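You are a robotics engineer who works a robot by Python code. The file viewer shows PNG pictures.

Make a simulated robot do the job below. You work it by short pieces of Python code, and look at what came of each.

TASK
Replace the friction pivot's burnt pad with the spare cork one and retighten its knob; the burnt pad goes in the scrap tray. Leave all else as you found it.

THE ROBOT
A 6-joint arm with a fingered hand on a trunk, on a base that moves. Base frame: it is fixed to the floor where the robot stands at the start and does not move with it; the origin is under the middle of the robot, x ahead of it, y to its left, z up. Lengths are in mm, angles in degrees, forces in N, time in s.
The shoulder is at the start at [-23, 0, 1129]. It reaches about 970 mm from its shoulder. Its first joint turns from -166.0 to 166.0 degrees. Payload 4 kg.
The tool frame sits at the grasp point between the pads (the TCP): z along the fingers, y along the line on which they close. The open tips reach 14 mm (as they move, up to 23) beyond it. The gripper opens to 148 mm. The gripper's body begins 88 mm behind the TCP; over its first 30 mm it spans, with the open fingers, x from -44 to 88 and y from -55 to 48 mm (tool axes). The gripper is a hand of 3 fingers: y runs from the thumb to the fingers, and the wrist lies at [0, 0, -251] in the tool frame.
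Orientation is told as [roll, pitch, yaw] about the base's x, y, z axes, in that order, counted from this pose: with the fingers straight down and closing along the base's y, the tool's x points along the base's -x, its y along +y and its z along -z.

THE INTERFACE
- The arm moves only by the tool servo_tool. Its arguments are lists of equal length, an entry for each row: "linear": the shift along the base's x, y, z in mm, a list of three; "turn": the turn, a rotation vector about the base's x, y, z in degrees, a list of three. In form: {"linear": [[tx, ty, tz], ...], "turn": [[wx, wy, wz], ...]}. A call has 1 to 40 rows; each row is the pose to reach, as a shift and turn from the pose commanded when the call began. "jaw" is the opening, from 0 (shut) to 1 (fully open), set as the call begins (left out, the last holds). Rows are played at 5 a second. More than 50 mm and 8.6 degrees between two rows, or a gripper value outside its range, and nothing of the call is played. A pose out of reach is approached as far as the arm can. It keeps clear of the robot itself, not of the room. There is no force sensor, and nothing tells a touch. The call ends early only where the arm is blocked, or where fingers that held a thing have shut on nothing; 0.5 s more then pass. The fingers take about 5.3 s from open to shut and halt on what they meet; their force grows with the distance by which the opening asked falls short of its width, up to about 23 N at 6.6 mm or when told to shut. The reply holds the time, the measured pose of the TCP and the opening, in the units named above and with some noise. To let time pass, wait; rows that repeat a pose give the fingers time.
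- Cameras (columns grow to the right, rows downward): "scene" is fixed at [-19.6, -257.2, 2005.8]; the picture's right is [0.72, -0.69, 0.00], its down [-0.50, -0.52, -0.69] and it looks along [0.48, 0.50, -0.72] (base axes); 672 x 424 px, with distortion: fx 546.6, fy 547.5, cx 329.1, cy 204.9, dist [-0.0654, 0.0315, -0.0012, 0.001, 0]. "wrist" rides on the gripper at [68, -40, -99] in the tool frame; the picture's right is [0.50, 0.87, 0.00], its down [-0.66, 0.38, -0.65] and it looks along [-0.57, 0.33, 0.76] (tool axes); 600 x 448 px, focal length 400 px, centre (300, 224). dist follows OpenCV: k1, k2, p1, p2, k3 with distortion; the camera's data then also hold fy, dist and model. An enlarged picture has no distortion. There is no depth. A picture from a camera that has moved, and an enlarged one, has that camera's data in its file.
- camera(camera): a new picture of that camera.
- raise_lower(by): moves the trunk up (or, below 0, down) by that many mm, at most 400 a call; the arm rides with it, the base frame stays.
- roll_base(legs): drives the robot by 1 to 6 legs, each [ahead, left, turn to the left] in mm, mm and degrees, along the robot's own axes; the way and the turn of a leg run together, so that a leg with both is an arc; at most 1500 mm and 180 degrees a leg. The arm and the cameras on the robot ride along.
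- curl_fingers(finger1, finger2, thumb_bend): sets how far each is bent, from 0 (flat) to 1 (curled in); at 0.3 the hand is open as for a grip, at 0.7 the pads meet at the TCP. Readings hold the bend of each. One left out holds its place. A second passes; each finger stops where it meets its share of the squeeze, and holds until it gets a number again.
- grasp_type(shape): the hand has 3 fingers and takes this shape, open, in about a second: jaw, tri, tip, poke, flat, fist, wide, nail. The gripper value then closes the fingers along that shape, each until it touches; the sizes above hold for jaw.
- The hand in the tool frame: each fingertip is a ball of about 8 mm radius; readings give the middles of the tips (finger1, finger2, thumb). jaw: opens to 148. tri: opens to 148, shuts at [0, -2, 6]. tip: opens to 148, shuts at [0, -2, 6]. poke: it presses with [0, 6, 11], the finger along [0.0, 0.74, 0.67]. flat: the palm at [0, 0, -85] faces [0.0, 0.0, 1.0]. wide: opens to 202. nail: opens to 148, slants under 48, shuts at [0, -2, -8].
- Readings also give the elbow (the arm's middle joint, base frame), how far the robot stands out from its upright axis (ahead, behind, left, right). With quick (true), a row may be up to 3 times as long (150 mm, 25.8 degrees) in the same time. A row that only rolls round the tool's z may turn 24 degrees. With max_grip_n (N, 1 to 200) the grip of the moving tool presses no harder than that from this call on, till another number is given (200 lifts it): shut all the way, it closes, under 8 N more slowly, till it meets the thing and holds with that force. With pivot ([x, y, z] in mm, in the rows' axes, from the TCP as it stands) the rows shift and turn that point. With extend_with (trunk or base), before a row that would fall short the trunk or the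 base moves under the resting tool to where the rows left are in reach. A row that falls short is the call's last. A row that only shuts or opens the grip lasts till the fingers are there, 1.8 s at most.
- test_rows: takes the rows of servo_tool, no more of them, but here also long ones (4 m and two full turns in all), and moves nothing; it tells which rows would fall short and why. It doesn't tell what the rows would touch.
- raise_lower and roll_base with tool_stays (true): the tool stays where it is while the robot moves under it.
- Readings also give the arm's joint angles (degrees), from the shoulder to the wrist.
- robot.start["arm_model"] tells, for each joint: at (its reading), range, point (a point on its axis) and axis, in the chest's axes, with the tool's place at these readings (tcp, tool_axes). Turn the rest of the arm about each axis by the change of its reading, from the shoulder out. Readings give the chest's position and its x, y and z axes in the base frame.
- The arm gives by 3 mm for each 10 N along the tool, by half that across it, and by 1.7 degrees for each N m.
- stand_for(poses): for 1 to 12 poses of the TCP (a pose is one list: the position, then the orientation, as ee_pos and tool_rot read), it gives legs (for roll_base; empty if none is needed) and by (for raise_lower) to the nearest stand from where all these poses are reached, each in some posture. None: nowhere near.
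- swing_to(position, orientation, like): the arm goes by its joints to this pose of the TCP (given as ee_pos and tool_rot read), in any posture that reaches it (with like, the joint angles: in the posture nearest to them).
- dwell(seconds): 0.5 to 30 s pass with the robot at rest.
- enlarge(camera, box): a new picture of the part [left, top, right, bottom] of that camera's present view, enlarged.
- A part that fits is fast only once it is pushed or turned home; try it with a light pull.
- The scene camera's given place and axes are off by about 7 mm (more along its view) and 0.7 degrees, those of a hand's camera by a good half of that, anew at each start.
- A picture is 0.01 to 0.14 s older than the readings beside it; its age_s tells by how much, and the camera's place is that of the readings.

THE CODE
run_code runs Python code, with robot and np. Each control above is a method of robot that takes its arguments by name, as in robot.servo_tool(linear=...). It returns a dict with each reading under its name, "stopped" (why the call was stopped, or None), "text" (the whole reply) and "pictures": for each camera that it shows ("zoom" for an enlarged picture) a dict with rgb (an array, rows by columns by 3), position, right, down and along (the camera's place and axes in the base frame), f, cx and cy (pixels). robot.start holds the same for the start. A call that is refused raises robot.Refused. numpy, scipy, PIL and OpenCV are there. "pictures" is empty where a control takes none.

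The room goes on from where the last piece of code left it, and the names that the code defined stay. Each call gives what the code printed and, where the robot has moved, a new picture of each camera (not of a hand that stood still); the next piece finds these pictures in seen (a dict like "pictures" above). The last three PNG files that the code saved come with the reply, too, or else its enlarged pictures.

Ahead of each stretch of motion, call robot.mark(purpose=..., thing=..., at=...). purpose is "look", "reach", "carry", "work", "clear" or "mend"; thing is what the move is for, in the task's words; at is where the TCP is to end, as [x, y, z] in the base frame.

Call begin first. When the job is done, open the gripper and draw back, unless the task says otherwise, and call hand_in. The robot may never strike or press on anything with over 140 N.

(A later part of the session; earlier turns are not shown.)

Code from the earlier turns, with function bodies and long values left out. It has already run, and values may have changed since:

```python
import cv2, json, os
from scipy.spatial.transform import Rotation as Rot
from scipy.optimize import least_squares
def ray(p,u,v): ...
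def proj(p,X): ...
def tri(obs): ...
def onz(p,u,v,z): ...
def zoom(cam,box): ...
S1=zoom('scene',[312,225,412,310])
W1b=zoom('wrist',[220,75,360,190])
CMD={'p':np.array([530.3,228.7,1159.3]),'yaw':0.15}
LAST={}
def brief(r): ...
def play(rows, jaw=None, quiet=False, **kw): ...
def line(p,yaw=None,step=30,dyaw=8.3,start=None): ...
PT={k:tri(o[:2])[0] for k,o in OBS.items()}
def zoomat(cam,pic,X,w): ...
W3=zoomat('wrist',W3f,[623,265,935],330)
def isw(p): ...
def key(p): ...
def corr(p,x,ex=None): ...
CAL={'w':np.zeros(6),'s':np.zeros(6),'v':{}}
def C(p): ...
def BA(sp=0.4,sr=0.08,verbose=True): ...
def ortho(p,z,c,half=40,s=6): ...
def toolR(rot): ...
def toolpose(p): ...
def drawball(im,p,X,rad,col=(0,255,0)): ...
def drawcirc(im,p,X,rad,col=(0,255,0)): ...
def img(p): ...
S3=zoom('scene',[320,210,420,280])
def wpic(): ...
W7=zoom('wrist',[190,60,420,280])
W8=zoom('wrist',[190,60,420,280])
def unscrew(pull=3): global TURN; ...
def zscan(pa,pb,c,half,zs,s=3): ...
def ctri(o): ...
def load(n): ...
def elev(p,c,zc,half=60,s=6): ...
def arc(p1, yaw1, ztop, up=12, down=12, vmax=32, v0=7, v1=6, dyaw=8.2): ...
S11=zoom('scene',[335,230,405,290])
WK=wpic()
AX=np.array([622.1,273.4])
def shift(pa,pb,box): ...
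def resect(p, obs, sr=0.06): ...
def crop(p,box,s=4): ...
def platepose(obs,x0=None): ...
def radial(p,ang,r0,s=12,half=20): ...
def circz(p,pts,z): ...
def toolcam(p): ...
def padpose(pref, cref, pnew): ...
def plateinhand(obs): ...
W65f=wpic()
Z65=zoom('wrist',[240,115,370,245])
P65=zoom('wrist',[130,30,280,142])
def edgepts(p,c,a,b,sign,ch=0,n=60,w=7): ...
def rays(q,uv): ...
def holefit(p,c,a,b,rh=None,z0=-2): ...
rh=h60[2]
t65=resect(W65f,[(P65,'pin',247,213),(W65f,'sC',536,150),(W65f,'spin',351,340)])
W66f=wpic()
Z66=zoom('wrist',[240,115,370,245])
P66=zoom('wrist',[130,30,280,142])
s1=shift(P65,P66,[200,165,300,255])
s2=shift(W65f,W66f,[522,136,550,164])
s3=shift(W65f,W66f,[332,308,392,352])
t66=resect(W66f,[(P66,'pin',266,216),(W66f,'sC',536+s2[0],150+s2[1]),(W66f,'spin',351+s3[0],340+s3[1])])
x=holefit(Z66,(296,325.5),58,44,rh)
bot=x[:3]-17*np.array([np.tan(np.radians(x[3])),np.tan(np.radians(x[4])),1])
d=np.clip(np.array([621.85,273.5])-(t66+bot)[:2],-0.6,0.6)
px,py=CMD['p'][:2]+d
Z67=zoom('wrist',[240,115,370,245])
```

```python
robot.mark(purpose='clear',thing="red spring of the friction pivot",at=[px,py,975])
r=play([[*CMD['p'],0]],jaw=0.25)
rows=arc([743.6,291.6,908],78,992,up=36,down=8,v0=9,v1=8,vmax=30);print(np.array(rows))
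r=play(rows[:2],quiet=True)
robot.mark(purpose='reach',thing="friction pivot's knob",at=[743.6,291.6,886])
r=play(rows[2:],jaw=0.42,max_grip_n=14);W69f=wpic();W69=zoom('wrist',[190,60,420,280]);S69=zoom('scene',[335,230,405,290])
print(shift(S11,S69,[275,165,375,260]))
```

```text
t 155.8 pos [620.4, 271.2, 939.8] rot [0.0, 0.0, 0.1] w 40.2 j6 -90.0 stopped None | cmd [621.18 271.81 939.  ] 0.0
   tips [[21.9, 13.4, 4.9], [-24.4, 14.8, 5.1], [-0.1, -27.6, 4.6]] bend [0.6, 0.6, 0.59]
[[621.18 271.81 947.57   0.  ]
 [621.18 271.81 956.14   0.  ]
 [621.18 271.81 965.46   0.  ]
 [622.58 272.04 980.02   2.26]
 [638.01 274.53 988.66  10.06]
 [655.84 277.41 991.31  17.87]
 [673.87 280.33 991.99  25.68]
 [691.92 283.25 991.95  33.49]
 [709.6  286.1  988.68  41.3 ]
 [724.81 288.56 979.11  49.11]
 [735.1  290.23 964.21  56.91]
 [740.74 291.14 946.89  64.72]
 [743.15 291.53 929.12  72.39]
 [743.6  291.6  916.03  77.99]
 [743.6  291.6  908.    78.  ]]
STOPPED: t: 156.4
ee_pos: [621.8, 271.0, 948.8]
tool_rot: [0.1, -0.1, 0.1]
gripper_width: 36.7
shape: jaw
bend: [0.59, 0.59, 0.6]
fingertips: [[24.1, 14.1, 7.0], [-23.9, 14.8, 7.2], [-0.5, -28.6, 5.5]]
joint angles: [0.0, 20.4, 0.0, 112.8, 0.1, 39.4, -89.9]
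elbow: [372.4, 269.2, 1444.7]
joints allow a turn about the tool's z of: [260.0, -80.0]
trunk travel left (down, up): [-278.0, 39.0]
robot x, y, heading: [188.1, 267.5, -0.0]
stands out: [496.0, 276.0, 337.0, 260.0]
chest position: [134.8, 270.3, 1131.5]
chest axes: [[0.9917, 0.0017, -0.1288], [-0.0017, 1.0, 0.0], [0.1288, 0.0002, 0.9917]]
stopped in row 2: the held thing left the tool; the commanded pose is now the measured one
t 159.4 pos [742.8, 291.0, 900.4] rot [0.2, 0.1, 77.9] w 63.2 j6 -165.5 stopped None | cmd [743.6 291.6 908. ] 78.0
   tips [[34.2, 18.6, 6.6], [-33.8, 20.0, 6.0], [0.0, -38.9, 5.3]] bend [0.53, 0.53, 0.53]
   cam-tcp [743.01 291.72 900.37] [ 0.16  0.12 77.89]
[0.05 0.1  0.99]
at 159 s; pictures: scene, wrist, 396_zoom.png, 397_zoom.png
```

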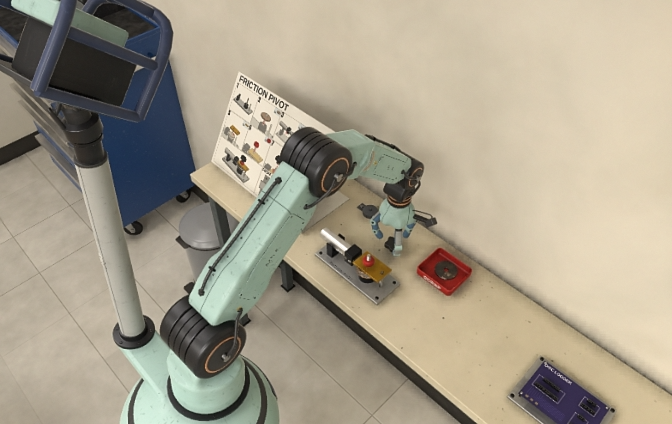

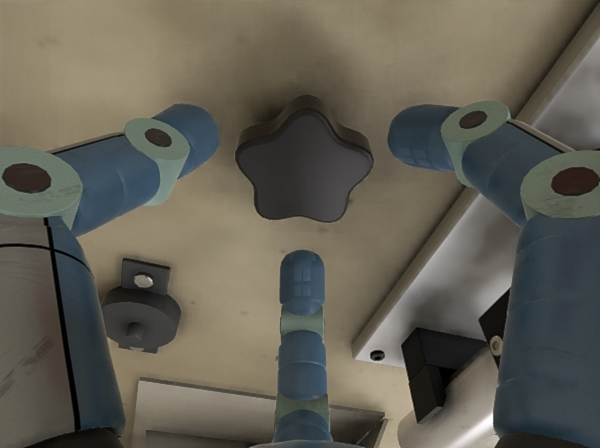

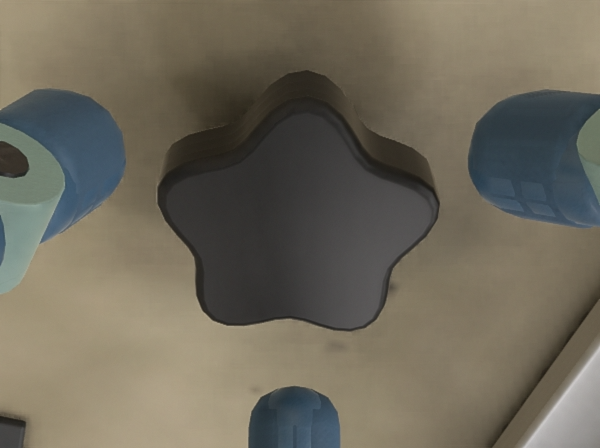

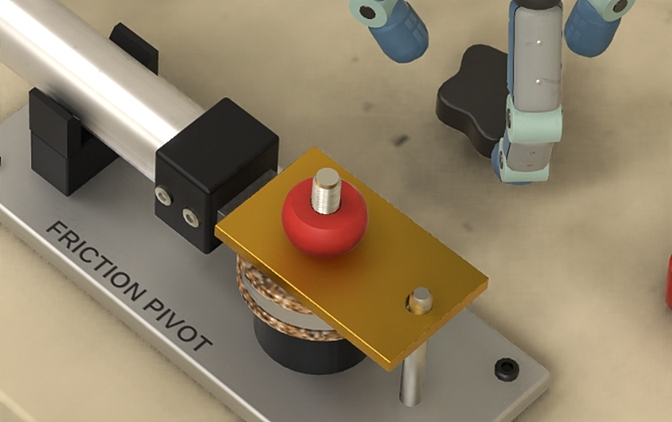

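```python
CMD['p']=np.array([743.3,291.3,900.5]);CMD['yaw']=78.0
def play(rows,jaw=None,quiet=False,may_stop=False,**kw):
    rows=np.array(rows,float)
    lin=(rows[:,:3]-CMD['p']).tolist(); turn=[[0,0,float(y-CMD['yaw'])] for y in rows[:,3]]
    if jaw is not None: kw['jaw']=float(jaw)
    r=robot.servo_tool(linear=lin,turn=turn,**kw)
    CMD['p']=rows[-1,:3].copy();CMD['yaw']=float(rows[-1,3]);LAST['r']=r
    if not quiet: brief(r)
    if r['stopped']:
        print('STOPPED:',r['text']);j=r['joint angles'];g=-89.8-j[0]-j[-1];y=r['tool_rot'][2]
        CMD['p']=np.array(r['ee_pos'],float);CMD['yaw']=y+360*round((g-y)/360)
        if not may_stop: raise RuntimeError('stopped')
    return r
def knobedge(p,c0,z0,th0,azs):
    # silhouette points on the far side of the knob's top, by radial search
    q=toolcam(p);g=cv2.GaussianBlur(img(p).astype(np.float32),(0,0),0.8);out=[]
    for a in azs:
        rr=21.6+2.9*np.cos(5*np.radians(a-th0))+np.arange(-1.2,3.01,0.05)
        X=np.c_[c0[0]+rr*np.cos(np.radians(a)),c0[1]+rr*np.sin(np.radians(a)),np.full(len(rr),z0)]
        P=proj(q,X).astype(np.float32);v=cv2.remap(g,P[None,:,0],P[None,:,1],cv2.INTER_LINEAR)[0].sum(1)
        out.append(P[3+np.argmax(v[6:]-v[:-6])])
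    return np.array(out,float)
def knobfit(p,c0,z0,th0,shape=None,az0=108):
    q=toolcam(p);c0=np.array(c0,float)
    for it in range(3):
        U=knobedge(p,c0,z0,th0,np.arange(az0-100,az0+101,2.0));D=rays(q,U);o=q['position']
        def res(x):
            z=z0 if shape is None else x[3];sh=x[3:] if shape is None else shape
            X=(o+D*((z-o[2])/D[:,2])[:,None])[:,:2]-x[:2];a=np.arctan2(X[:,1],X[:,0])-np.radians(x[2])
            return np.linalg.norm(X,axis=1)-(sh[0]+sh[1]*np.cos(5*a)+sh[2]*np.cos(10*a))
        s=least_squares(res,np.r_[c0,th0,[21.6,2.9,0] if shape is None else z0],loss='cauchy',f_scale=0.1)
        c0=s.x[:2];th0=s.x[2]
        if shape is not None: z0=s.x[3]
    print('knob',s.x,'med',np.median(np.abs(s.fun)));return s.x
W8f=load('078_wrist') if os.path.exists('pics/078_wrist.png') else None
print(key(W8),key(W8f) if W8f else None)
t8=resect(W8f,[(W8f,'pin',345,30),(W8,'sC',80,401)][:1])
z8=962.3+666/360*1.25-t8[2];print('expected',np.array([621.85,273.5])-t8[:2],z8)
k8=knobfit(W8,onz(toolcam(W8),298,303,z8)[:2],z8,0)
KS=k8[3:]
k69=knobfit(W69,onz(toolcam(W69),297,222,-19.5)[:2],-19.5,0,KS)
```

```text
(np.float64(646.8), np.float64(197.4), np.float64(1064.7)) (np.float64(646.8), np.float64(197.4), np.float64(1064.7))
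resect [-0.05  0.01  0.01  0.    0.    0.  ] tcp [622.47 272.41 965.49] res [0. 0.]
expected [-0.62  1.09] -0.8817067874985014
knob [-0.87  2.11 -0.7  21.8   3.01  0.07] med 0.06399973486007227
knob [ -0.44   0.05  -3.66 -19.79] med 0.05537995941793383
at 159 s; pictures: none, as the robot has not moved
```

```python
def handpos(p):
    t,R=toolpose(p);ex=CAL['v'][key(p)];return t+ex[:3],ex
for sc in (1.0,0.99):
  print('scale',sc)
  for p,zt,th,az in [(W3,962.3,-90,145),(W1b,962.3,-90,27),(W7,963.4,-90+330,108),(W8,964.6,0,108)]:
    t,ex=handpos(p);x=knobfit(p,np.array([621.85,273.5])-t[:2],zt-t[2],th,KS*sc,az)
    X=np.r_[x[:2],x[3]]-toolcam(p)['position'];print('    world',C(p)['position']+Rot.from_rotvec(np.radians(ex[3:])).apply(X))
```

```text
scale 1.0
knob [ -0.06   0.12 -89.58 -49.9 ] med 0.12437051717768455
    world [622.48 273.89 961.87]
knob [  93.45   45.35  -89.5  -198.6 ] med 0.0679473882324011
    world [623.31 274.21 960.76]
knob [  1.36  -0.2  239.53  -1.  ] med 0.11905421089818091
    world [622.16 273.47 963.87]
knob [-0.87  2.09 -0.7  -0.87] med 0.06444465158160995
    world [621.6  274.49 964.63]
scale 0.99
knob [  0.61  -0.34 -89.62 -48.39] med 0.12680761448833522
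    world [623.15 273.44 963.39]
knob [  91.77   44.45  -89.48 -195.52] med 0.07140335588417202
    world [621.62 273.31 963.84]
knob [  1.61  -0.99 239.47   0.05] med 0.1163663182287884
    world [622.41 272.68 964.92]
knob [-0.6   1.29 -0.65  0.16] med 0.06495409704071875
    world [621.87 273.7  965.65]
at 159 s; pictures: none, as the robot has not moved
```

```python
KS2=KS*0.992
k69=knobfit(W69,[-0.3,-0.3],-19,-3.6,KS2)
tg=CMD['p']+[k69[0]+0.4,k69[1]-0.8,k69[3]+5.0]
r=play([[tg[0],tg[1],tg[2]+k,74.5] for k in (7,2.5,0)]);W70f=wpic();W70=zoom('wrist',[190,60,420,280]);k70=knobfit(W70,[-0.4,0.8],-5,-3.6,KS2)
r=play([[*CMD['p'],74.5]],jaw=0);W71f=wpic();W71=zoom('wrist',[190,60,420,280]);k71=knobfit(W71,[-0.4,0.8],-5,-3.6,KS2)
robot.mark(purpose='carry',thing="friction pivot's knob",at=[*AX,975])
rows=arc([622.4,272.4,987],78,1000,up=10,down=5,v0=8,v1=5,vmax=28);print(np.array(rows))
if 36<r['gripper_width']<50:
    r=play(rows);W72f=wpic();W72=zoom('wrist',[190,60,420,280]);k72=knobfit(W72,[-0.4,0.8],-5,0,KS2);P72=zoom('wrist',[230,0,400,127])
```

```text
knob [ -0.2   -0.63  -3.67 -18.76] med 0.059251558619639155
t 160.5 pos [744.8, 290.7, 886.3] rot [0.1, 0.2, 74.8] w 63.2 j6 -162.6 stopped None | cmd [743.5  289.87 886.74] 74.5
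   tips [[34.2, 18.6, 6.6], [-33.8, 20.0, 6.0], [0.0, -38.9, 5.3]] bend [0.53, 0.53, 0.53]
   cam-tcp [744.69 289.48 885.7 ] [ 0.05  0.12 74.79]
knob [-1.16  1.61 -3.7  -5.08] med 0.05183205518723355
t 161.8 pos [744.9, 290.9, 886.3] rot [0.1, 0.2, 74.8] w 44.3 j6 -162.6 stopped None | cmd [743.5  289.87 886.74] 74.5
   tips [[25.0, 13.8, 5.0], [-25.8, 14.6, 3.8], [0.0, -27.4, 5.1]] bend [0.59, 0.58, 0.58]
   cam-tcp [744.69 289.56 885.68] [ 0.04  0.13 74.8 ]
knob [-1.08  1.52 -3.24 -4.54] med 0.06478418142602393
[[743.5  289.87 894.25  74.5 ]
 [743.39 289.86 905.81  74.66]
 [742.45 289.72 923.32  74.96]
 [739.21 289.26 946.56  75.38]
 [731.39 288.13 971.14  75.83]
 [715.89 285.89 991.43  76.28]
 [692.1  282.46 999.91  76.73]
 [666.63 278.78 999.92  77.18]
 [645.27 275.7  999.01  77.56]
 [629.97 273.49 996.85  77.83]
 [622.4  272.4  991.97  78.  ]
 [622.4  272.4  987.    78.  ]]
t 164.6 pos [621.5, 274.5, 985.6] rot [0.0, 0.0, 77.8] w 44.4 j6 -167.3 stopped None | cmd [622.4 272.4 987. ] 78.0
   tips [[24.5, 13.8, 4.7], [-25.8, 14.6, 3.8], [0.0, -27.4, 5.1]] bend [0.59, 0.58, 0.58]
   cam-tcp [623.09 273.86 985.17] [-0.07  0.06 77.83]
knob [-1.1   1.63 -1.28 -3.99] med 0.06092416567285497
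at 165 s; pictures: scene, wrist, 404_zoom.png, 407_zoom.png, 408_zoom.png
```

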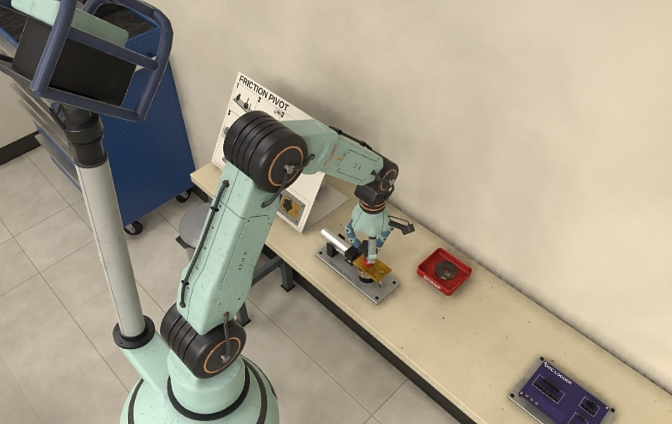

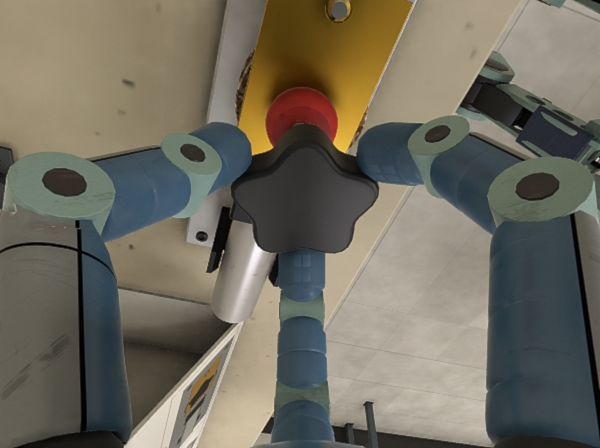

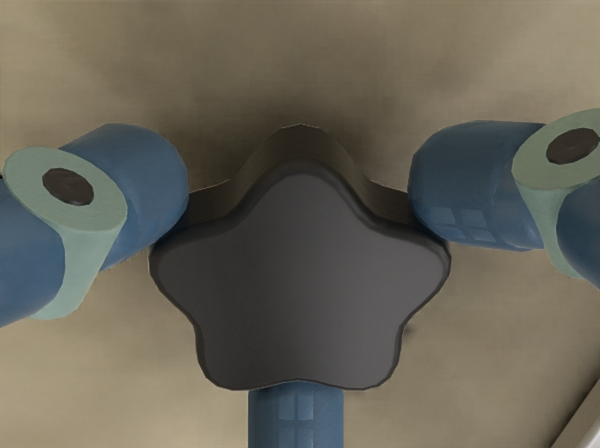

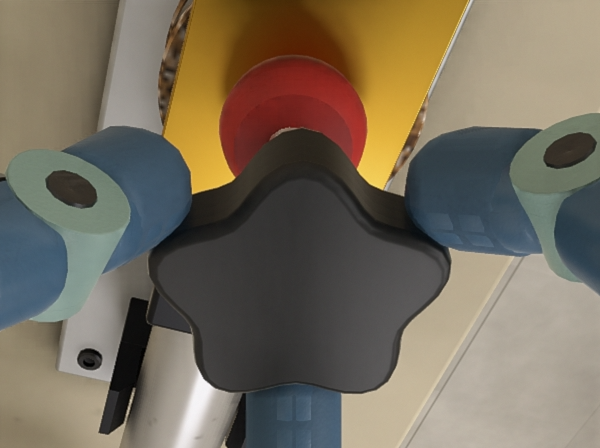

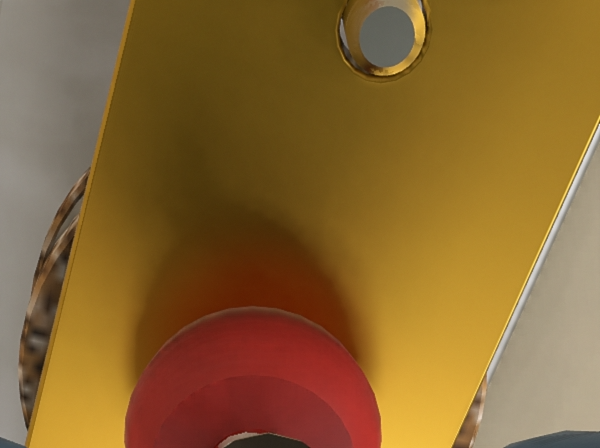

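```python
PT['sD'],e=ctri([(W7,71.5,397),(WK,384,390.5)]);print(PT['sD'],e, PT['sC']+PT['sB']-PT['sA'],onz(C(W7),71.5,397,866))
PT['sD']=onz(C(W7),71.5,397,866)
t72=resect(W72f,[(P72,'pin',387,35),(W72,'sD',89.5,360)])
t8b=resect(W8f,[(W8f,'pin',345,30),(W8,'sD',80.5,401)])
print(t72+np.r_[k72[:2],k72[3]], t8b+[-0.65,1.45,0])
```

```text
[654.43 409.74 866.94] [0.09, 0.09] [652.94 411.4  867.29] [654.43 410.62 866.  ]
resect [-1.29  0.05 -0.9  -0.01 -0.   -0.02] tcp [621.83 273.9  984.26] res [ 0.13  0.09 -0.41 -0.34]
resect [ 0.14  0.07 -0.58 -0.01 -0.01 -0.04] tcp [622.73 272.47 964.88] res [ 0.9   0.62 -0.96 -0.68]
[620.73 275.53 980.27] [622.08 273.92 964.88]
at 165 s; pictures: none, as the robot has not moved
```

```python
px,py=CMD['p'][:2]+[1.3,-2.05]
r=play([[px,py,985.5,78]]);W73f=wpic();P73=zoom('wrist',[230,0,400,127]);W73=zoom('wrist',[190,60,420,280])
def shift(pa,pb,box,m=12):
    l,t,r_,b=box
    A=cv2.cvtColor(img(pa),cv2.COLOR_RGB2GRAY).astype(np.float32);B=cv2.copyMakeBorder(cv2.cvtColor(img(pb),cv2.COLOR_RGB2GRAY).astype(np.float32),m,m,m,m,cv2.BORDER_REPLICATE)
    res=cv2.matchTemplate(B[t:b+2*m,l:r_+2*m],A[t:b,l:r_],cv2.TM_CCOEFF_NORMED)
    j,i=np.unravel_index(res.argmax(),res.shape);i=min(max(i,1),2*m-1);j=min(max(j,1),2*m-1)
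    f=lambda a,b,c:0.5*(a-c)/(a-2*b+c)
    return np.array([i-m+f(*res[j,i-1:i+2]),j-m+f(*res[j-1:j+2,i]),res.max()])
s1=shift(P72,P73,[350,5,425,72],35);s2=shift(W72,W73,[72,343,107,377]);print(s1,s2)
t73=resect(W73f,[(P73,'pin',387+s1[0],35+s1[1]),(W73,'sD',89.5+s2[0],360+s2[1])])
d=np.array([622.05,273.6])-t73[:2]-k72[:2];print(d)
if np.linalg.norm(d)<1.5:
    px,py=CMD['p'][:2]+d
    r=play([[px,py,984,78],[px,py,982,78],[px,py,980,78]]);W74f=wpic();W74=zoom('wrist',[190,60,420,280]);k74=knobfit(W74,[-1,1.6],-4,-1,KS2)
```

```text
t 165.1 pos [623.2, 271.2, 985.4] rot [0.0, 0.0, 77.8] w 44.4 j6 -167.8 stopped None | cmd [623.7  270.35 985.5 ] 78.0
   tips [[24.5, 13.8, 4.7], [-25.8, 14.6, 3.8], [0.0, -27.4, 5.1]] bend [0.59, 0.58, 0.58]
   cam-tcp [623.15 270.6  985.5 ] [-0.   0.  77.8]
[ 1.35 22.62  0.89] [1.58 8.34 0.98]
resect [-0.75  1.81 -3.49 -0.02 -0.02 -0.06] tcp [622.51 272.39 981.98] res [ 0.45  0.36 -1.6  -1.31]
[ 0.64 -0.42]
t 166.1 pos [624.8, 271.4, 979.9] rot [0.1, 0.0, 77.8] w 44.4 j6 -167.8 stopped None | cmd [624.34 269.93 980.  ] 78.0
   tips [[24.5, 13.8, 4.7], [-25.8, 14.6, 3.8], [0.0, -27.4, 5.1]] bend [0.59, 0.58, 0.58]
   cam-tcp [624.02 269.63 979.84] [-0.02  0.04 77.75]
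knob [-1.4   2.16 -1.42 -4.31] med 0.054152986400179515
at 166 s; pictures: scene, wrist, 412_zoom.png, 413_zoom.png, 416_zoom.png
```

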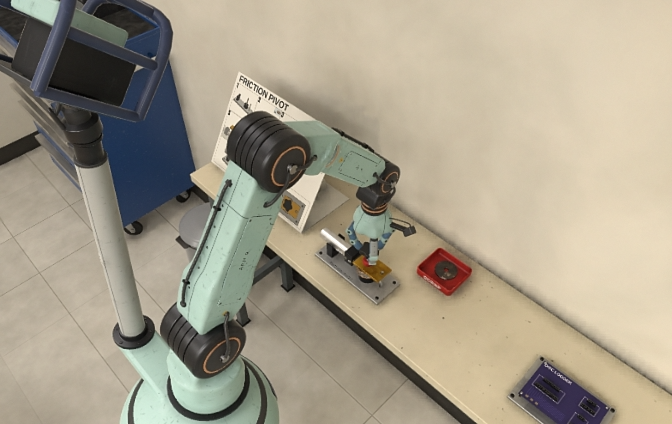

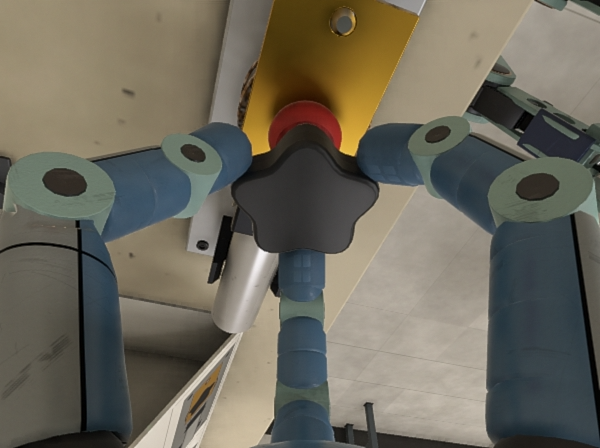

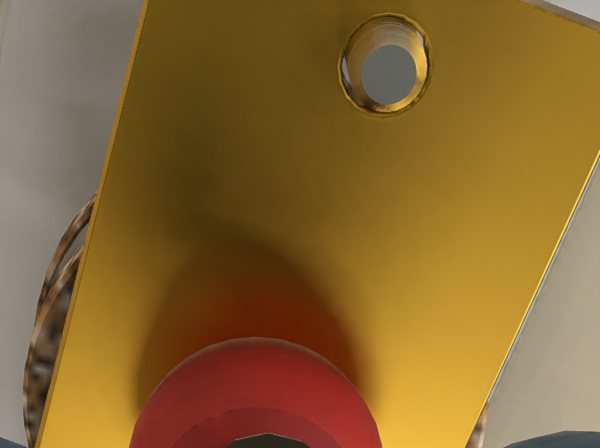

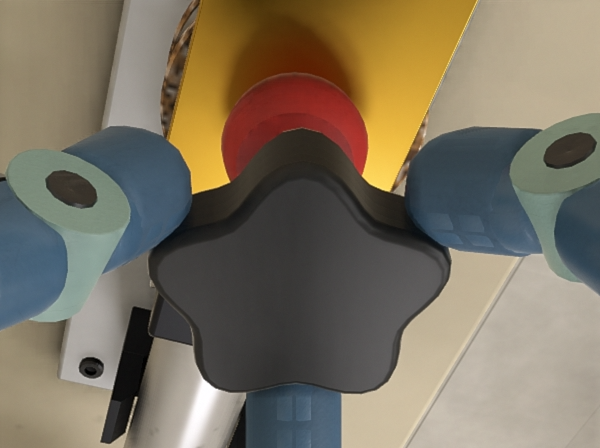

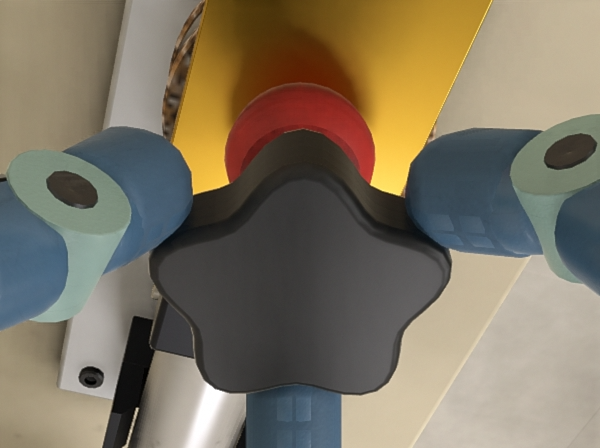

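```python
t73=resect(W73f,[(P73,'pin',389,74),(W73,'sD',89.5+s2[0],360+s2[1])])
P74=zoom('wrist',[230,0,400,127]);S74=zoom('scene',[345,230,400,280])
t74=resect(W74f,[(W74f,'pin',343,24),(W74,'sD',91.5,378)])
print(t74+np.r_[k74[:2],k74[3]])
```

```text
resect [ 0.09  0.16 -2.33 -0.01 -0.   -0.01] tcp [623.25 270.76 983.16] res [ 0.03  0.05 -0.1  -0.25]
resect [-0.09  1.46 -1.47 -0.01 -0.   -0.02] tcp [623.97 271.09 978.36] res [ 0.41  0.41 -0.43 -0.41]
[622.56 273.26 974.05]
at 166 s; pictures: 418_zoom.png, 419_zoom.png
```

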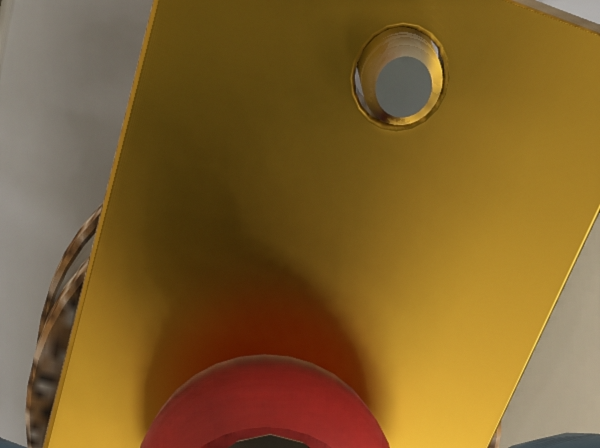

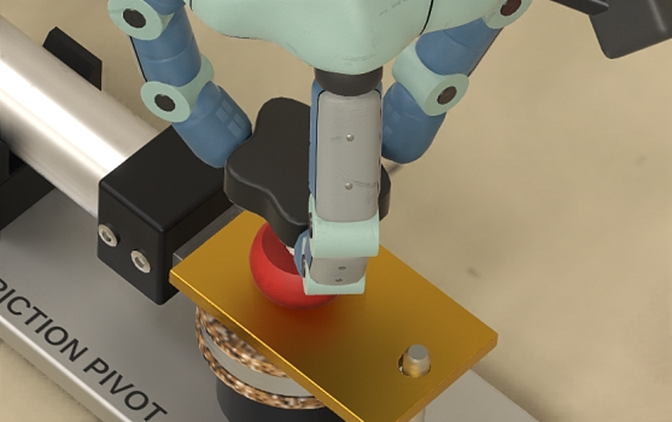

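```python
px,py=CMD['p'][:2]+[-0.9,0.9]
r=play([[px,py,977.5,78],[px,py,975,78],[px,py,973.5,78]]);W75f=wpic();W75=zoom('wrist',[190,60,420,280]);k75=knobfit(W75,[-1,1.6],-4,-1,KS2);S75=zoom('scene',[345,230,400,280])
print(shift(S74,S75,[215,90,310,240],25))
```

```text
t 166.9 pos [624.4, 273.4, 974.4] rot [0.0, 0.0, 77.8] w 44.3 j6 -167.7 stopped None | cmd [623.44 270.83 973.5 ] 78.0
   tips [[24.5, 13.8, 4.7], [-25.8, 14.6, 3.8], [0.0, -27.4, 5.1]] bend [0.59, 0.58, 0.58]
   cam-tcp [622.87 271.48 973.93] [ 0.04  0.08 77.78]
knob [-1.44  2.33 -1.58 -4.55] med 0.08125630091208791
[-3.28 12.68  0.95]
at 167 s; pictures: scene, wrist, 422_zoom.png, 423_zoom.png
```

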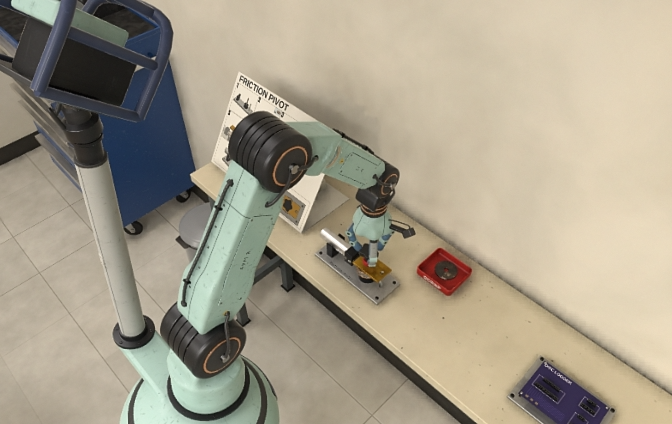

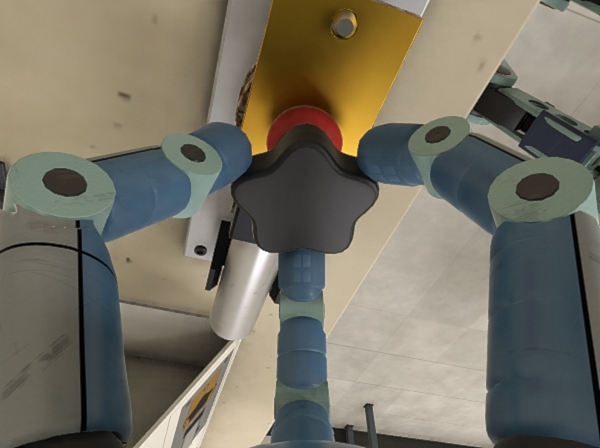

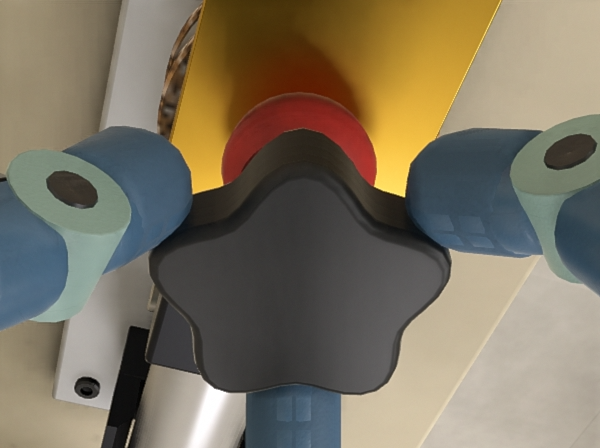

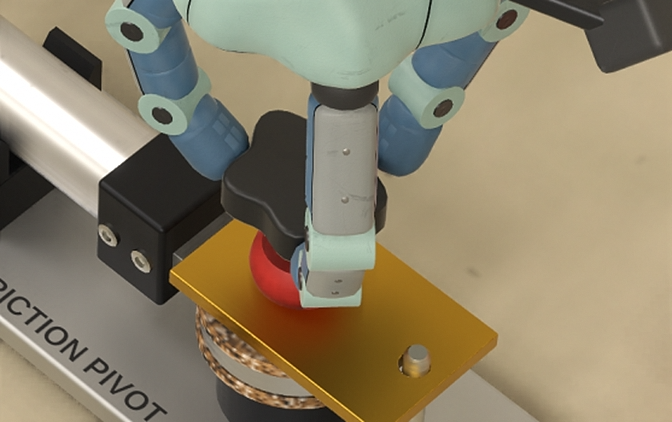

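```python
c0=np.array([-1.25,1.9]);AXC=CMD['p'][:2]+c0;print(AXC)
def screwrows(y0,y1,z0,z1,c,step=22.4):
    n=int(np.ceil(abs(y1-y0)/step));out=[]
    for i in range(1,n+1):
        a=np.radians((y1-y0)*i/n);R2=np.array([[np.cos(a),-np.sin(a)],[np.sin(a),np.cos(a)]])
        out.append([*(AXC-R2@c),z0+(z1-z0)*i/n,y0+(y1-y0)*i/n])
    return out
robot.mark(purpose='work',thing="friction pivot's knob",at=[*AXC,971.3])
try: r=play(screwrows(78,-258,972.7,971.3,c0,18))
except robot.Refused as e:
    print('refused',e);r=play(screwrows(78,-258,972.7,971.3,c0,8.5))
TIGHT=336
W76f=wpic();S76=zoom('scene',[345,230,400,280])
r=play([[*CMD['p'][:2],975.3,-258]]);W77f=wpic();S77=zoom('scene',[345,230,400,280]);print(shift(S76,S77,[225,120,300,240],25))
```

```text
[622.19 272.73]
t 171.2 pos [624.9, 272.5, 972.6] rot [0.2, 0.0, 101.9] w 44.5 j6 168.4 stopped None | cmd [624.1 271.5 971.3] -258.0
   tips [[24.5, 13.8, 4.7], [-26.3, 14.8, 4.7], [0.0, -27.4, 5.1]] bend [0.59, 0.59, 0.58]
   cam-tcp [624.78 272.52 970.56] [ -0.02   0.03 101.81]
t 171.7 pos [625.7, 271.7, 972.9] rot [0.1, -0.1, 101.9] w 44.5 j6 168.2 stopped None | cmd [624.1 271.5 975.3] -258.0
   tips [[24.5, 13.8, 4.7], [-26.3, 14.8, 4.7], [0.0, -27.4, 5.1]] bend [0.6, 0.59, 0.58]
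   cam-tcp [624.18 271.86 972.14] [  0.11  -0.05 101.76]
[ 0.11 -0.12  1.  ]
at 172 s; pictures: scene, wrist, 427_zoom.png, 430_zoom.png
```

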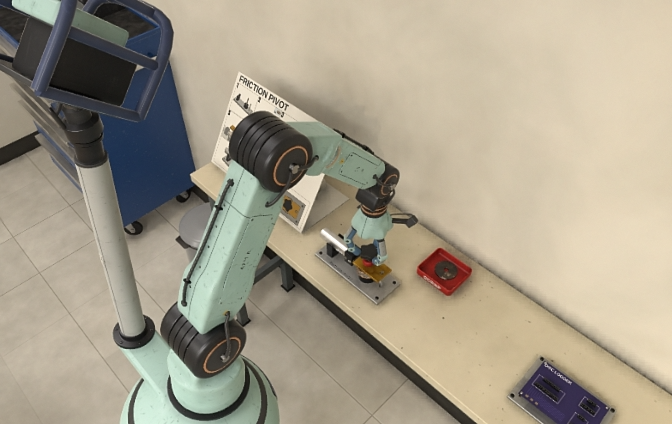

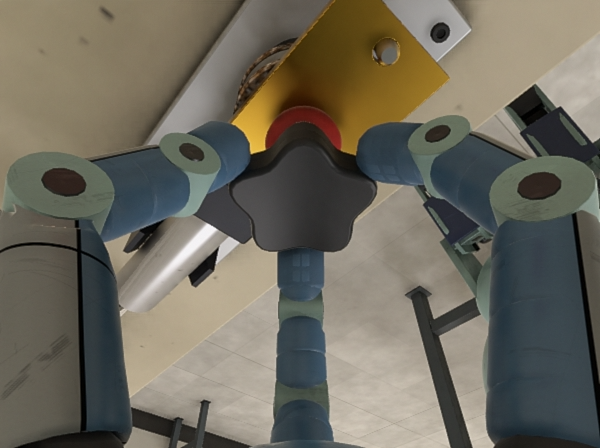

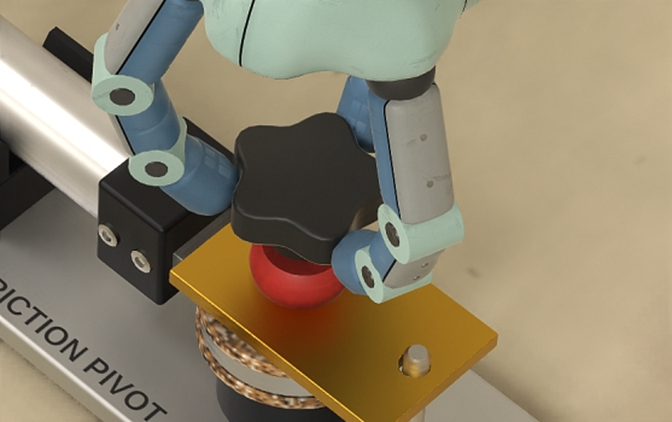

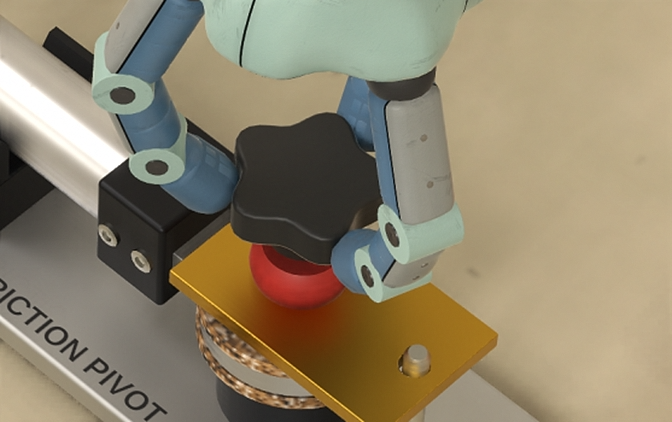

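```python
def regrip(yaw=78,grip=None):
    z=971.6-1.25*(TIGHT-336)/360
    robot.mark(purpose='work',thing="friction pivot's knob",at=[*AXC,z-1.2])
    play([[*CMD['p'],CMD['yaw']]],jaw=0.41,quiet=True)
    r=play(line([*AXC,z],yaw,dyaw=22.5),**({} if grip is None else {'max_grip_n':grip}))
    pf=wpic();p=zoom('wrist',[190,60,420,280])
    k=knobfit(p,[0,0.5],-4.5,-1.4-TIGHT,KS2,yaw+30)
    r=play([[*CMD['p'],CMD['yaw']]],jaw=0)
    return pf,p,k
def stroke(a,step=22.5):
    global TIGHT
    y0=CMD['yaw'];r=play(line([*AXC,CMD['p'][2]-1.25*a/360],y0-a,dyaw=step),may_stop=True);TIGHT+=y0-CMD['yaw']
    pf=wpic();p=zoom('wrist',[190,60,420,280]);k=knobfit(p,[0,0],-4.5,-1.4-TIGHT,KS2,CMD['yaw']+30);print('TIGHT',TIGHT,'expected lobe',-1.4-TIGHT)
    return r
regrip();r=stroke(336)
if not r['stopped']:
    regrip();r=stroke(336)
S78=zoom('scene',[345,230,400,280])
```

```text
t 176.1 pos [621.8, 274.8, 970.8] rot [0.1, -0.1, 78.2] w 60.5 j6 -167.8 stopped None | cmd [622.19 272.73 971.6 ] 78.0
   tips [[32.7, 18.9, 6.1], [-33.1, 19.2, 5.8], [0.4, -37.4, 6.7]] bend [0.54, 0.54, 0.53]
   cam-tcp [621.45 272.79 970.79] [ 0.03  0.03 78.21]
knob [   0.65    0.52 -337.37   -3.49] med 0.11776096548431525
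t 177.6 pos [622.1, 273.8, 972.1] rot [0.0, -0.1, 77.8] w 43.3 j6 -167.5 stopped None | cmd [622.19 272.73 971.6 ] 78.0
   tips [[24.1, 14.0, 5.9], [-26.4, 15.2, 5.1], [0.7, -27.9, 5.1]] bend [0.59, 0.58, 0.58]
t 181.2 pos [621.0, 272.1, 969.8] rot [0.2, 0.1, 102.0] w 43.9 j6 168.3 stopped None | cmd [622.19 272.73 970.43] -258.0
   tips [[24.1, 14.0, 5.9], [-26.4, 15.2, 5.1], [0.3, -28.6, 5.1]] bend [0.59, 0.58, 0.58]
   cam-tcp [622.31 271.65 968.91] [ -0.08   0.2  102.03]
knob [   1.12    1.2  -673.31   -2.83] med 0.09616652698752404
TIGHT 672.0 expected lobe -673.4
t 185.6 pos [623.3, 272.1, 970.5] rot [0.3, 0.2, 78.1] w 61.2 j6 -167.8 stopped None | cmd [622.19 272.73 970.43] 78.0
   tips [[33.1, 19.1, 5.5], [-33.7, 19.5, 5.6], [0.4, -37.6, 5.2]] bend [0.53, 0.53, 0.53]
   cam-tcp [621.89 272.94 969.68] [ 0.16  0.11 78.13]
knob [  -0.01    0.95 -673.18   -4.43] med 0.073167212844087
t 187.1 pos [623.5, 272.3, 970.0] rot [0.2, 0.0, 77.8] w 45.4 j6 -167.5 stopped None | cmd [622.19 272.73 970.43] 78.0
   tips [[22.5, 13.2, 5.9], [-26.7, 14.8, 4.6], [0.0, -30.8, 4.5]] bend [0.6, 0.58, 0.57]
t 190.6 pos [623.8, 273.4, 969.2] rot [-0.1, 0.0, 102.1] w 44.8 j6 168.3 stopped None | cmd [622.19 272.73 969.27] -258.0
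   tips [[22.5, 13.2, 5.9], [-26.4, 14.3, 4.7], [-0.2, -29.6, 6.4]] bend [0.6, 0.58, 0.58]
   cam-tcp [622.37 273.53 969.03] [ -0.2    0.11 102.05]
knob [   -0.27     0.47 -1008.29    -3.89] med 0.10100182514485567
TIGHT 1008.0 expected lobe -1009.4
at 191 s; pictures: scene, wrist, 443_zoom.png, 447_zoom.png, 448_zoom.png
```

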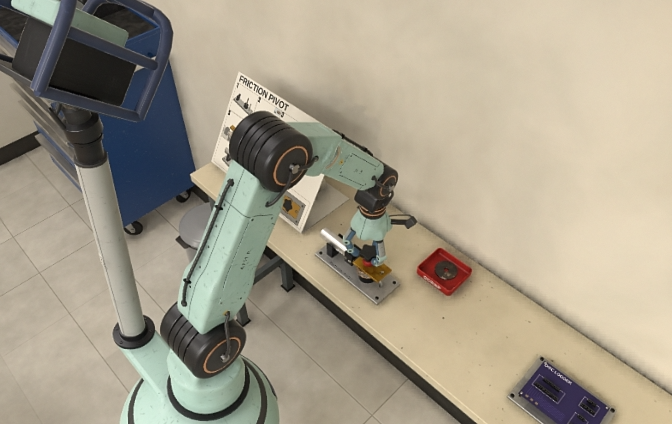

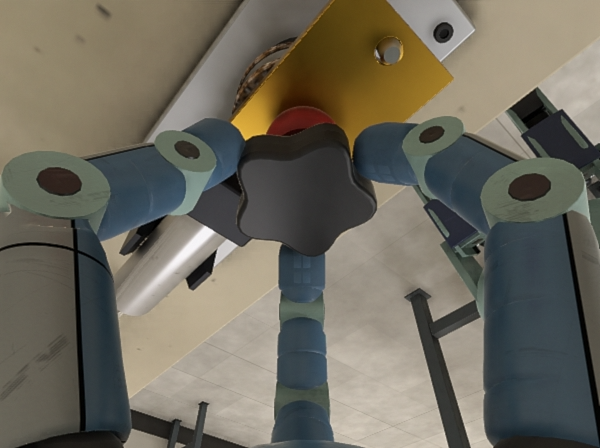

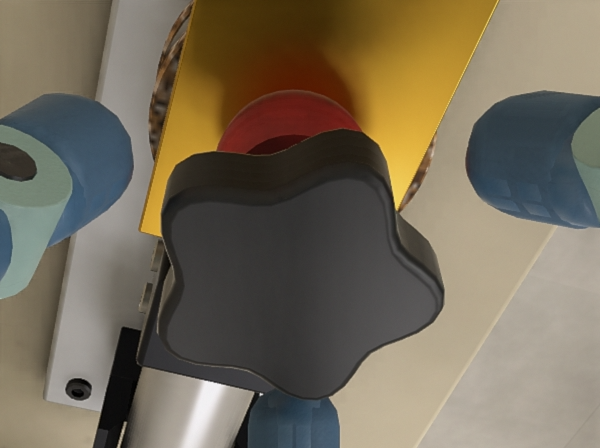

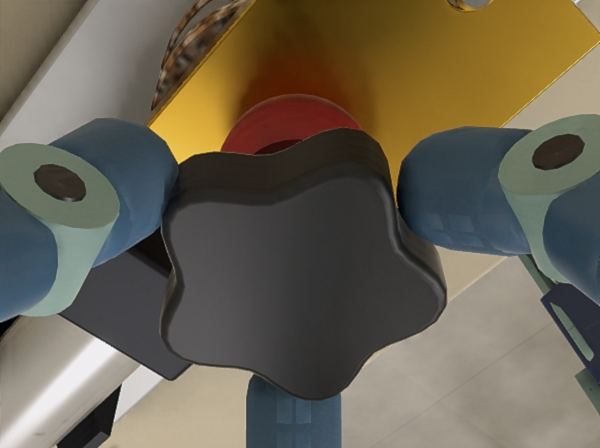

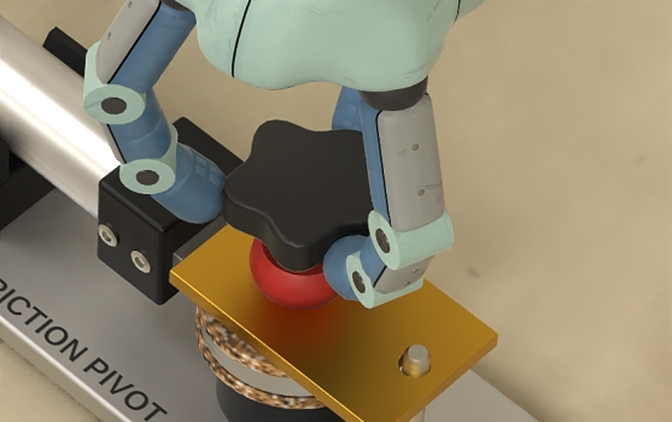

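```python
def sceneknob(p,z0,th0,azs):
    q=C(p);g=cv2.GaussianBlur(img(p).astype(np.float32),(0,0),0.8);c=np.array([622.0,273.5]);lat=np.array([0.64,-0.77]);x=np.array([z0,th0,0.])
    for it in range(3):
        U=[]
        for a in azs:
            rr=21.7+3*np.cos(5*np.radians(a-x[1]))+np.arange(-2,2.51,0.05);cc=c+lat*x[2]
            P=proj(q,np.c_[cc[0]+rr*np.cos(np.radians(a)),cc[1]+rr*np.sin(np.radians(a)),np.full(len(rr),x[0])]).astype(np.float32)
            v=cv2.remap(g,P[None,:,0],P[None,:,1],cv2.INTER_LINEAR)[0].sum(1);U.append(P[3+np.argmax(v[6:]-v[:-6])])
        D=rays(q,np.array(U,float));o=q['position']
        def res(x):
            X=(o+D*((x[0]-o[2])/D[:,2])[:,None])[:,:2]-c-lat*x[2];a=np.arctan2(X[:,1],X[:,0])-np.radians(x[1])
            return np.linalg.norm(X,axis=1)-(KS2[0]+KS2[1]*np.cos(5*a)+KS2[2]*np.cos(10*a))
        s=least_squares(res,x,loss='cauchy',f_scale=0.15);x=s.x
    print('scene knob',x,np.median(np.abs(s.fun)));return x
az=np.arange(15,105,1.5)
ko=sceneknob(S1,963,-90,az);sceneknob(S3,963,-90,az);sceneknob(S76,967.5,-337.4,az);sceneknob(S78,965,-1008.5,az)
```

```text
scene knob [963.05 -89.73  -0.44] 0.06346681338431281
scene knob [963.03 -89.56  -0.33] 0.06677918560835039
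scene knob [ 967.6  -336.19   -0.32] 0.08898981317380006
scene knob [  964.87 -1007.87    -0.35] 0.11812332821931903
at 191 s; pictures: none, as the robot has not moved
```

```python
regrip(grip=200);r=stroke(336)
S79=zoom('scene',[345,230,400,280]);sceneknob(S79,963.5,-1344,az)
```

```text
t 195.2 pos [622.1, 274.4, 969.2] rot [0.1, 0.2, 78.2] w 60.7 j6 -167.4 stopped None | cmd [622.19 272.73 969.27] 78.0
   tips [[33.4, 18.1, 5.7], [-32.6, 18.8, 5.8], [-0.2, -39.2, 5.8]] bend [0.54, 0.54, 0.53]
   cam-tcp [621.34 273.49 968.99] [ 0.08  0.23 78.17]
knob [    1.1     -0.24 -1008.75    -4.37] med 0.10353513621463861
t 196.9 pos [622.0, 273.2, 969.1] rot [0.0, 0.2, 77.9] w 45.2 j6 -167.2 stopped None | cmd [622.19 272.73 969.27] 78.0
   tips [[23.4, 13.8, 5.1], [-25.0, 14.3, 5.9], [-0.5, -31.7, 4.6]] bend [0.6, 0.6, 0.57]
t 200.4 pos [623.5, 272.2, 968.3] rot [0.2, 0.2, 101.8] w 43.9 j6 168.8 stopped None | cmd [622.19 272.73 968.1 ] -258.0
   tips [[24.3, 15.0, 5.6], [-25.0, 14.3, 5.9], [0.2, -29.9, 5.2]] bend [0.59, 0.6, 0.57]
   cam-tcp [622.36 272.84 967.69] [  0.07   0.22 101.74]
knob [    0.4      1.28 -1343.94    -3.64] med 0.059141295655997794
TIGHT 1344.0 expected lobe -1345.4
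scene knob [  963.4  -1343.66    -0.36] 0.06964568334879395
at 200 s; pictures: scene, wrist, 453_zoom.png, 457_zoom.png, 458_zoom.png
```

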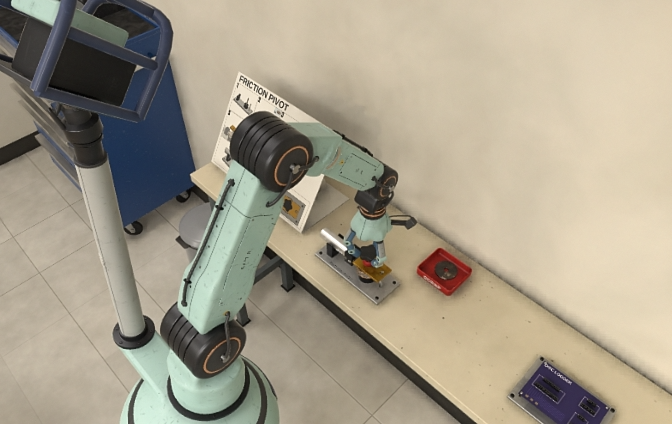

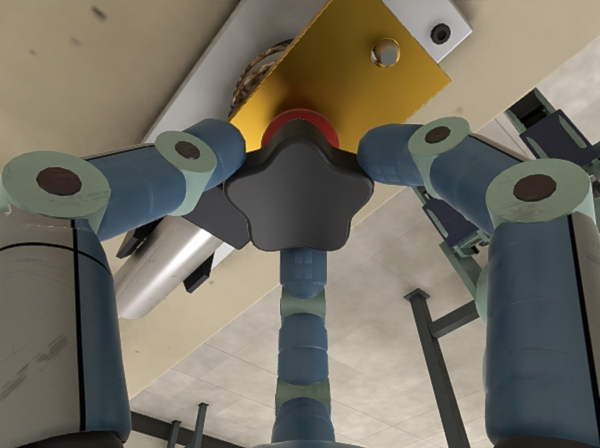

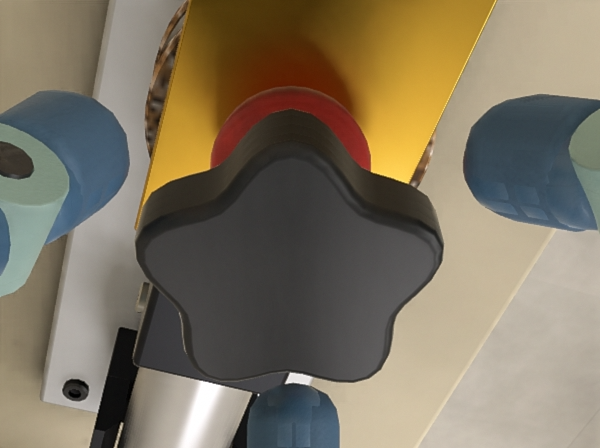

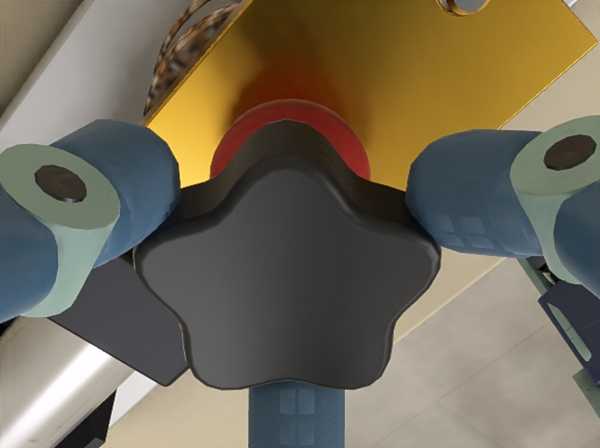

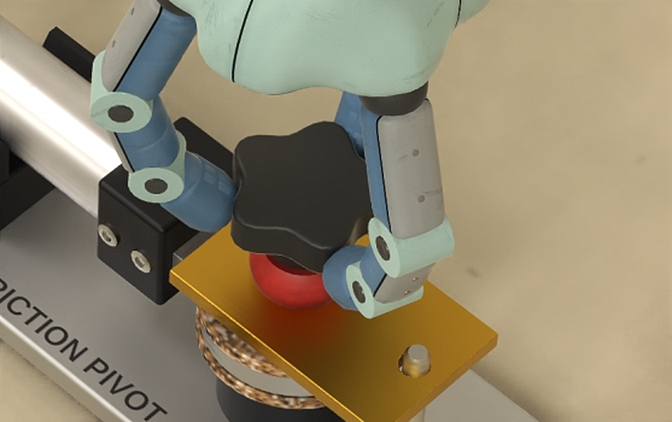

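```python
regrip(yaw=-42);r=stroke(100,step=10)
S80=zoom('scene',[345,230,400,280])
```

```text
t 203.8 pos [622.5, 272.8, 969.4] rot [0.1, 0.1, -41.9] w 61.6 j6 -48.1 stopped None | cmd [622.19 272.73 968.1 ] -42.0
   tips [[33.3, 19.3, 5.0], [-33.2, 20.5, 6.6], [0.0, -38.0, 5.6]] bend [0.54, 0.53, 0.53]
   cam-tcp [621.55 273.79 968.51] [  0.15   0.17 -41.85]
knob [    0.92     1.24 -1343.89    -4.7 ] med 0.05760079467590984
t 205.2 pos [622.0, 273.1, 968.9] rot [0.1, 0.1, -42.2] w 43.7 j6 -47.7 stopped None | cmd [622.19 272.73 968.1 ] -42.0
   tips [[26.2, 15.2, 4.8], [-24.1, 14.0, 4.3], [-0.1, -28.2, 4.8]] bend [0.59, 0.59, 0.58]
t 207.6 pos [622.2, 274.4, 967.1] rot [0.1, 0.1, -142.1] w 43.9 j6 52.4 stopped None | cmd [622.19 272.73 967.75] -142.0
   tips [[24.6, 14.1, 5.0], [-24.1, 14.0, 4.3], [-0.1, -28.2, 4.8]] bend [0.59, 0.6, 0.58]
   cam-tcp [622.76 274.32 966.14] [   0.06    0.08 -142.1 ]
knob [    0.42    -1.05 -1443.47    -3.75] med 0.060453590664995005
TIGHT 1444.0 expected lobe -1445.4
at 208 s; pictures: scene, wrist, 463_zoom.png, 467_zoom.png, 468_zoom.png
```

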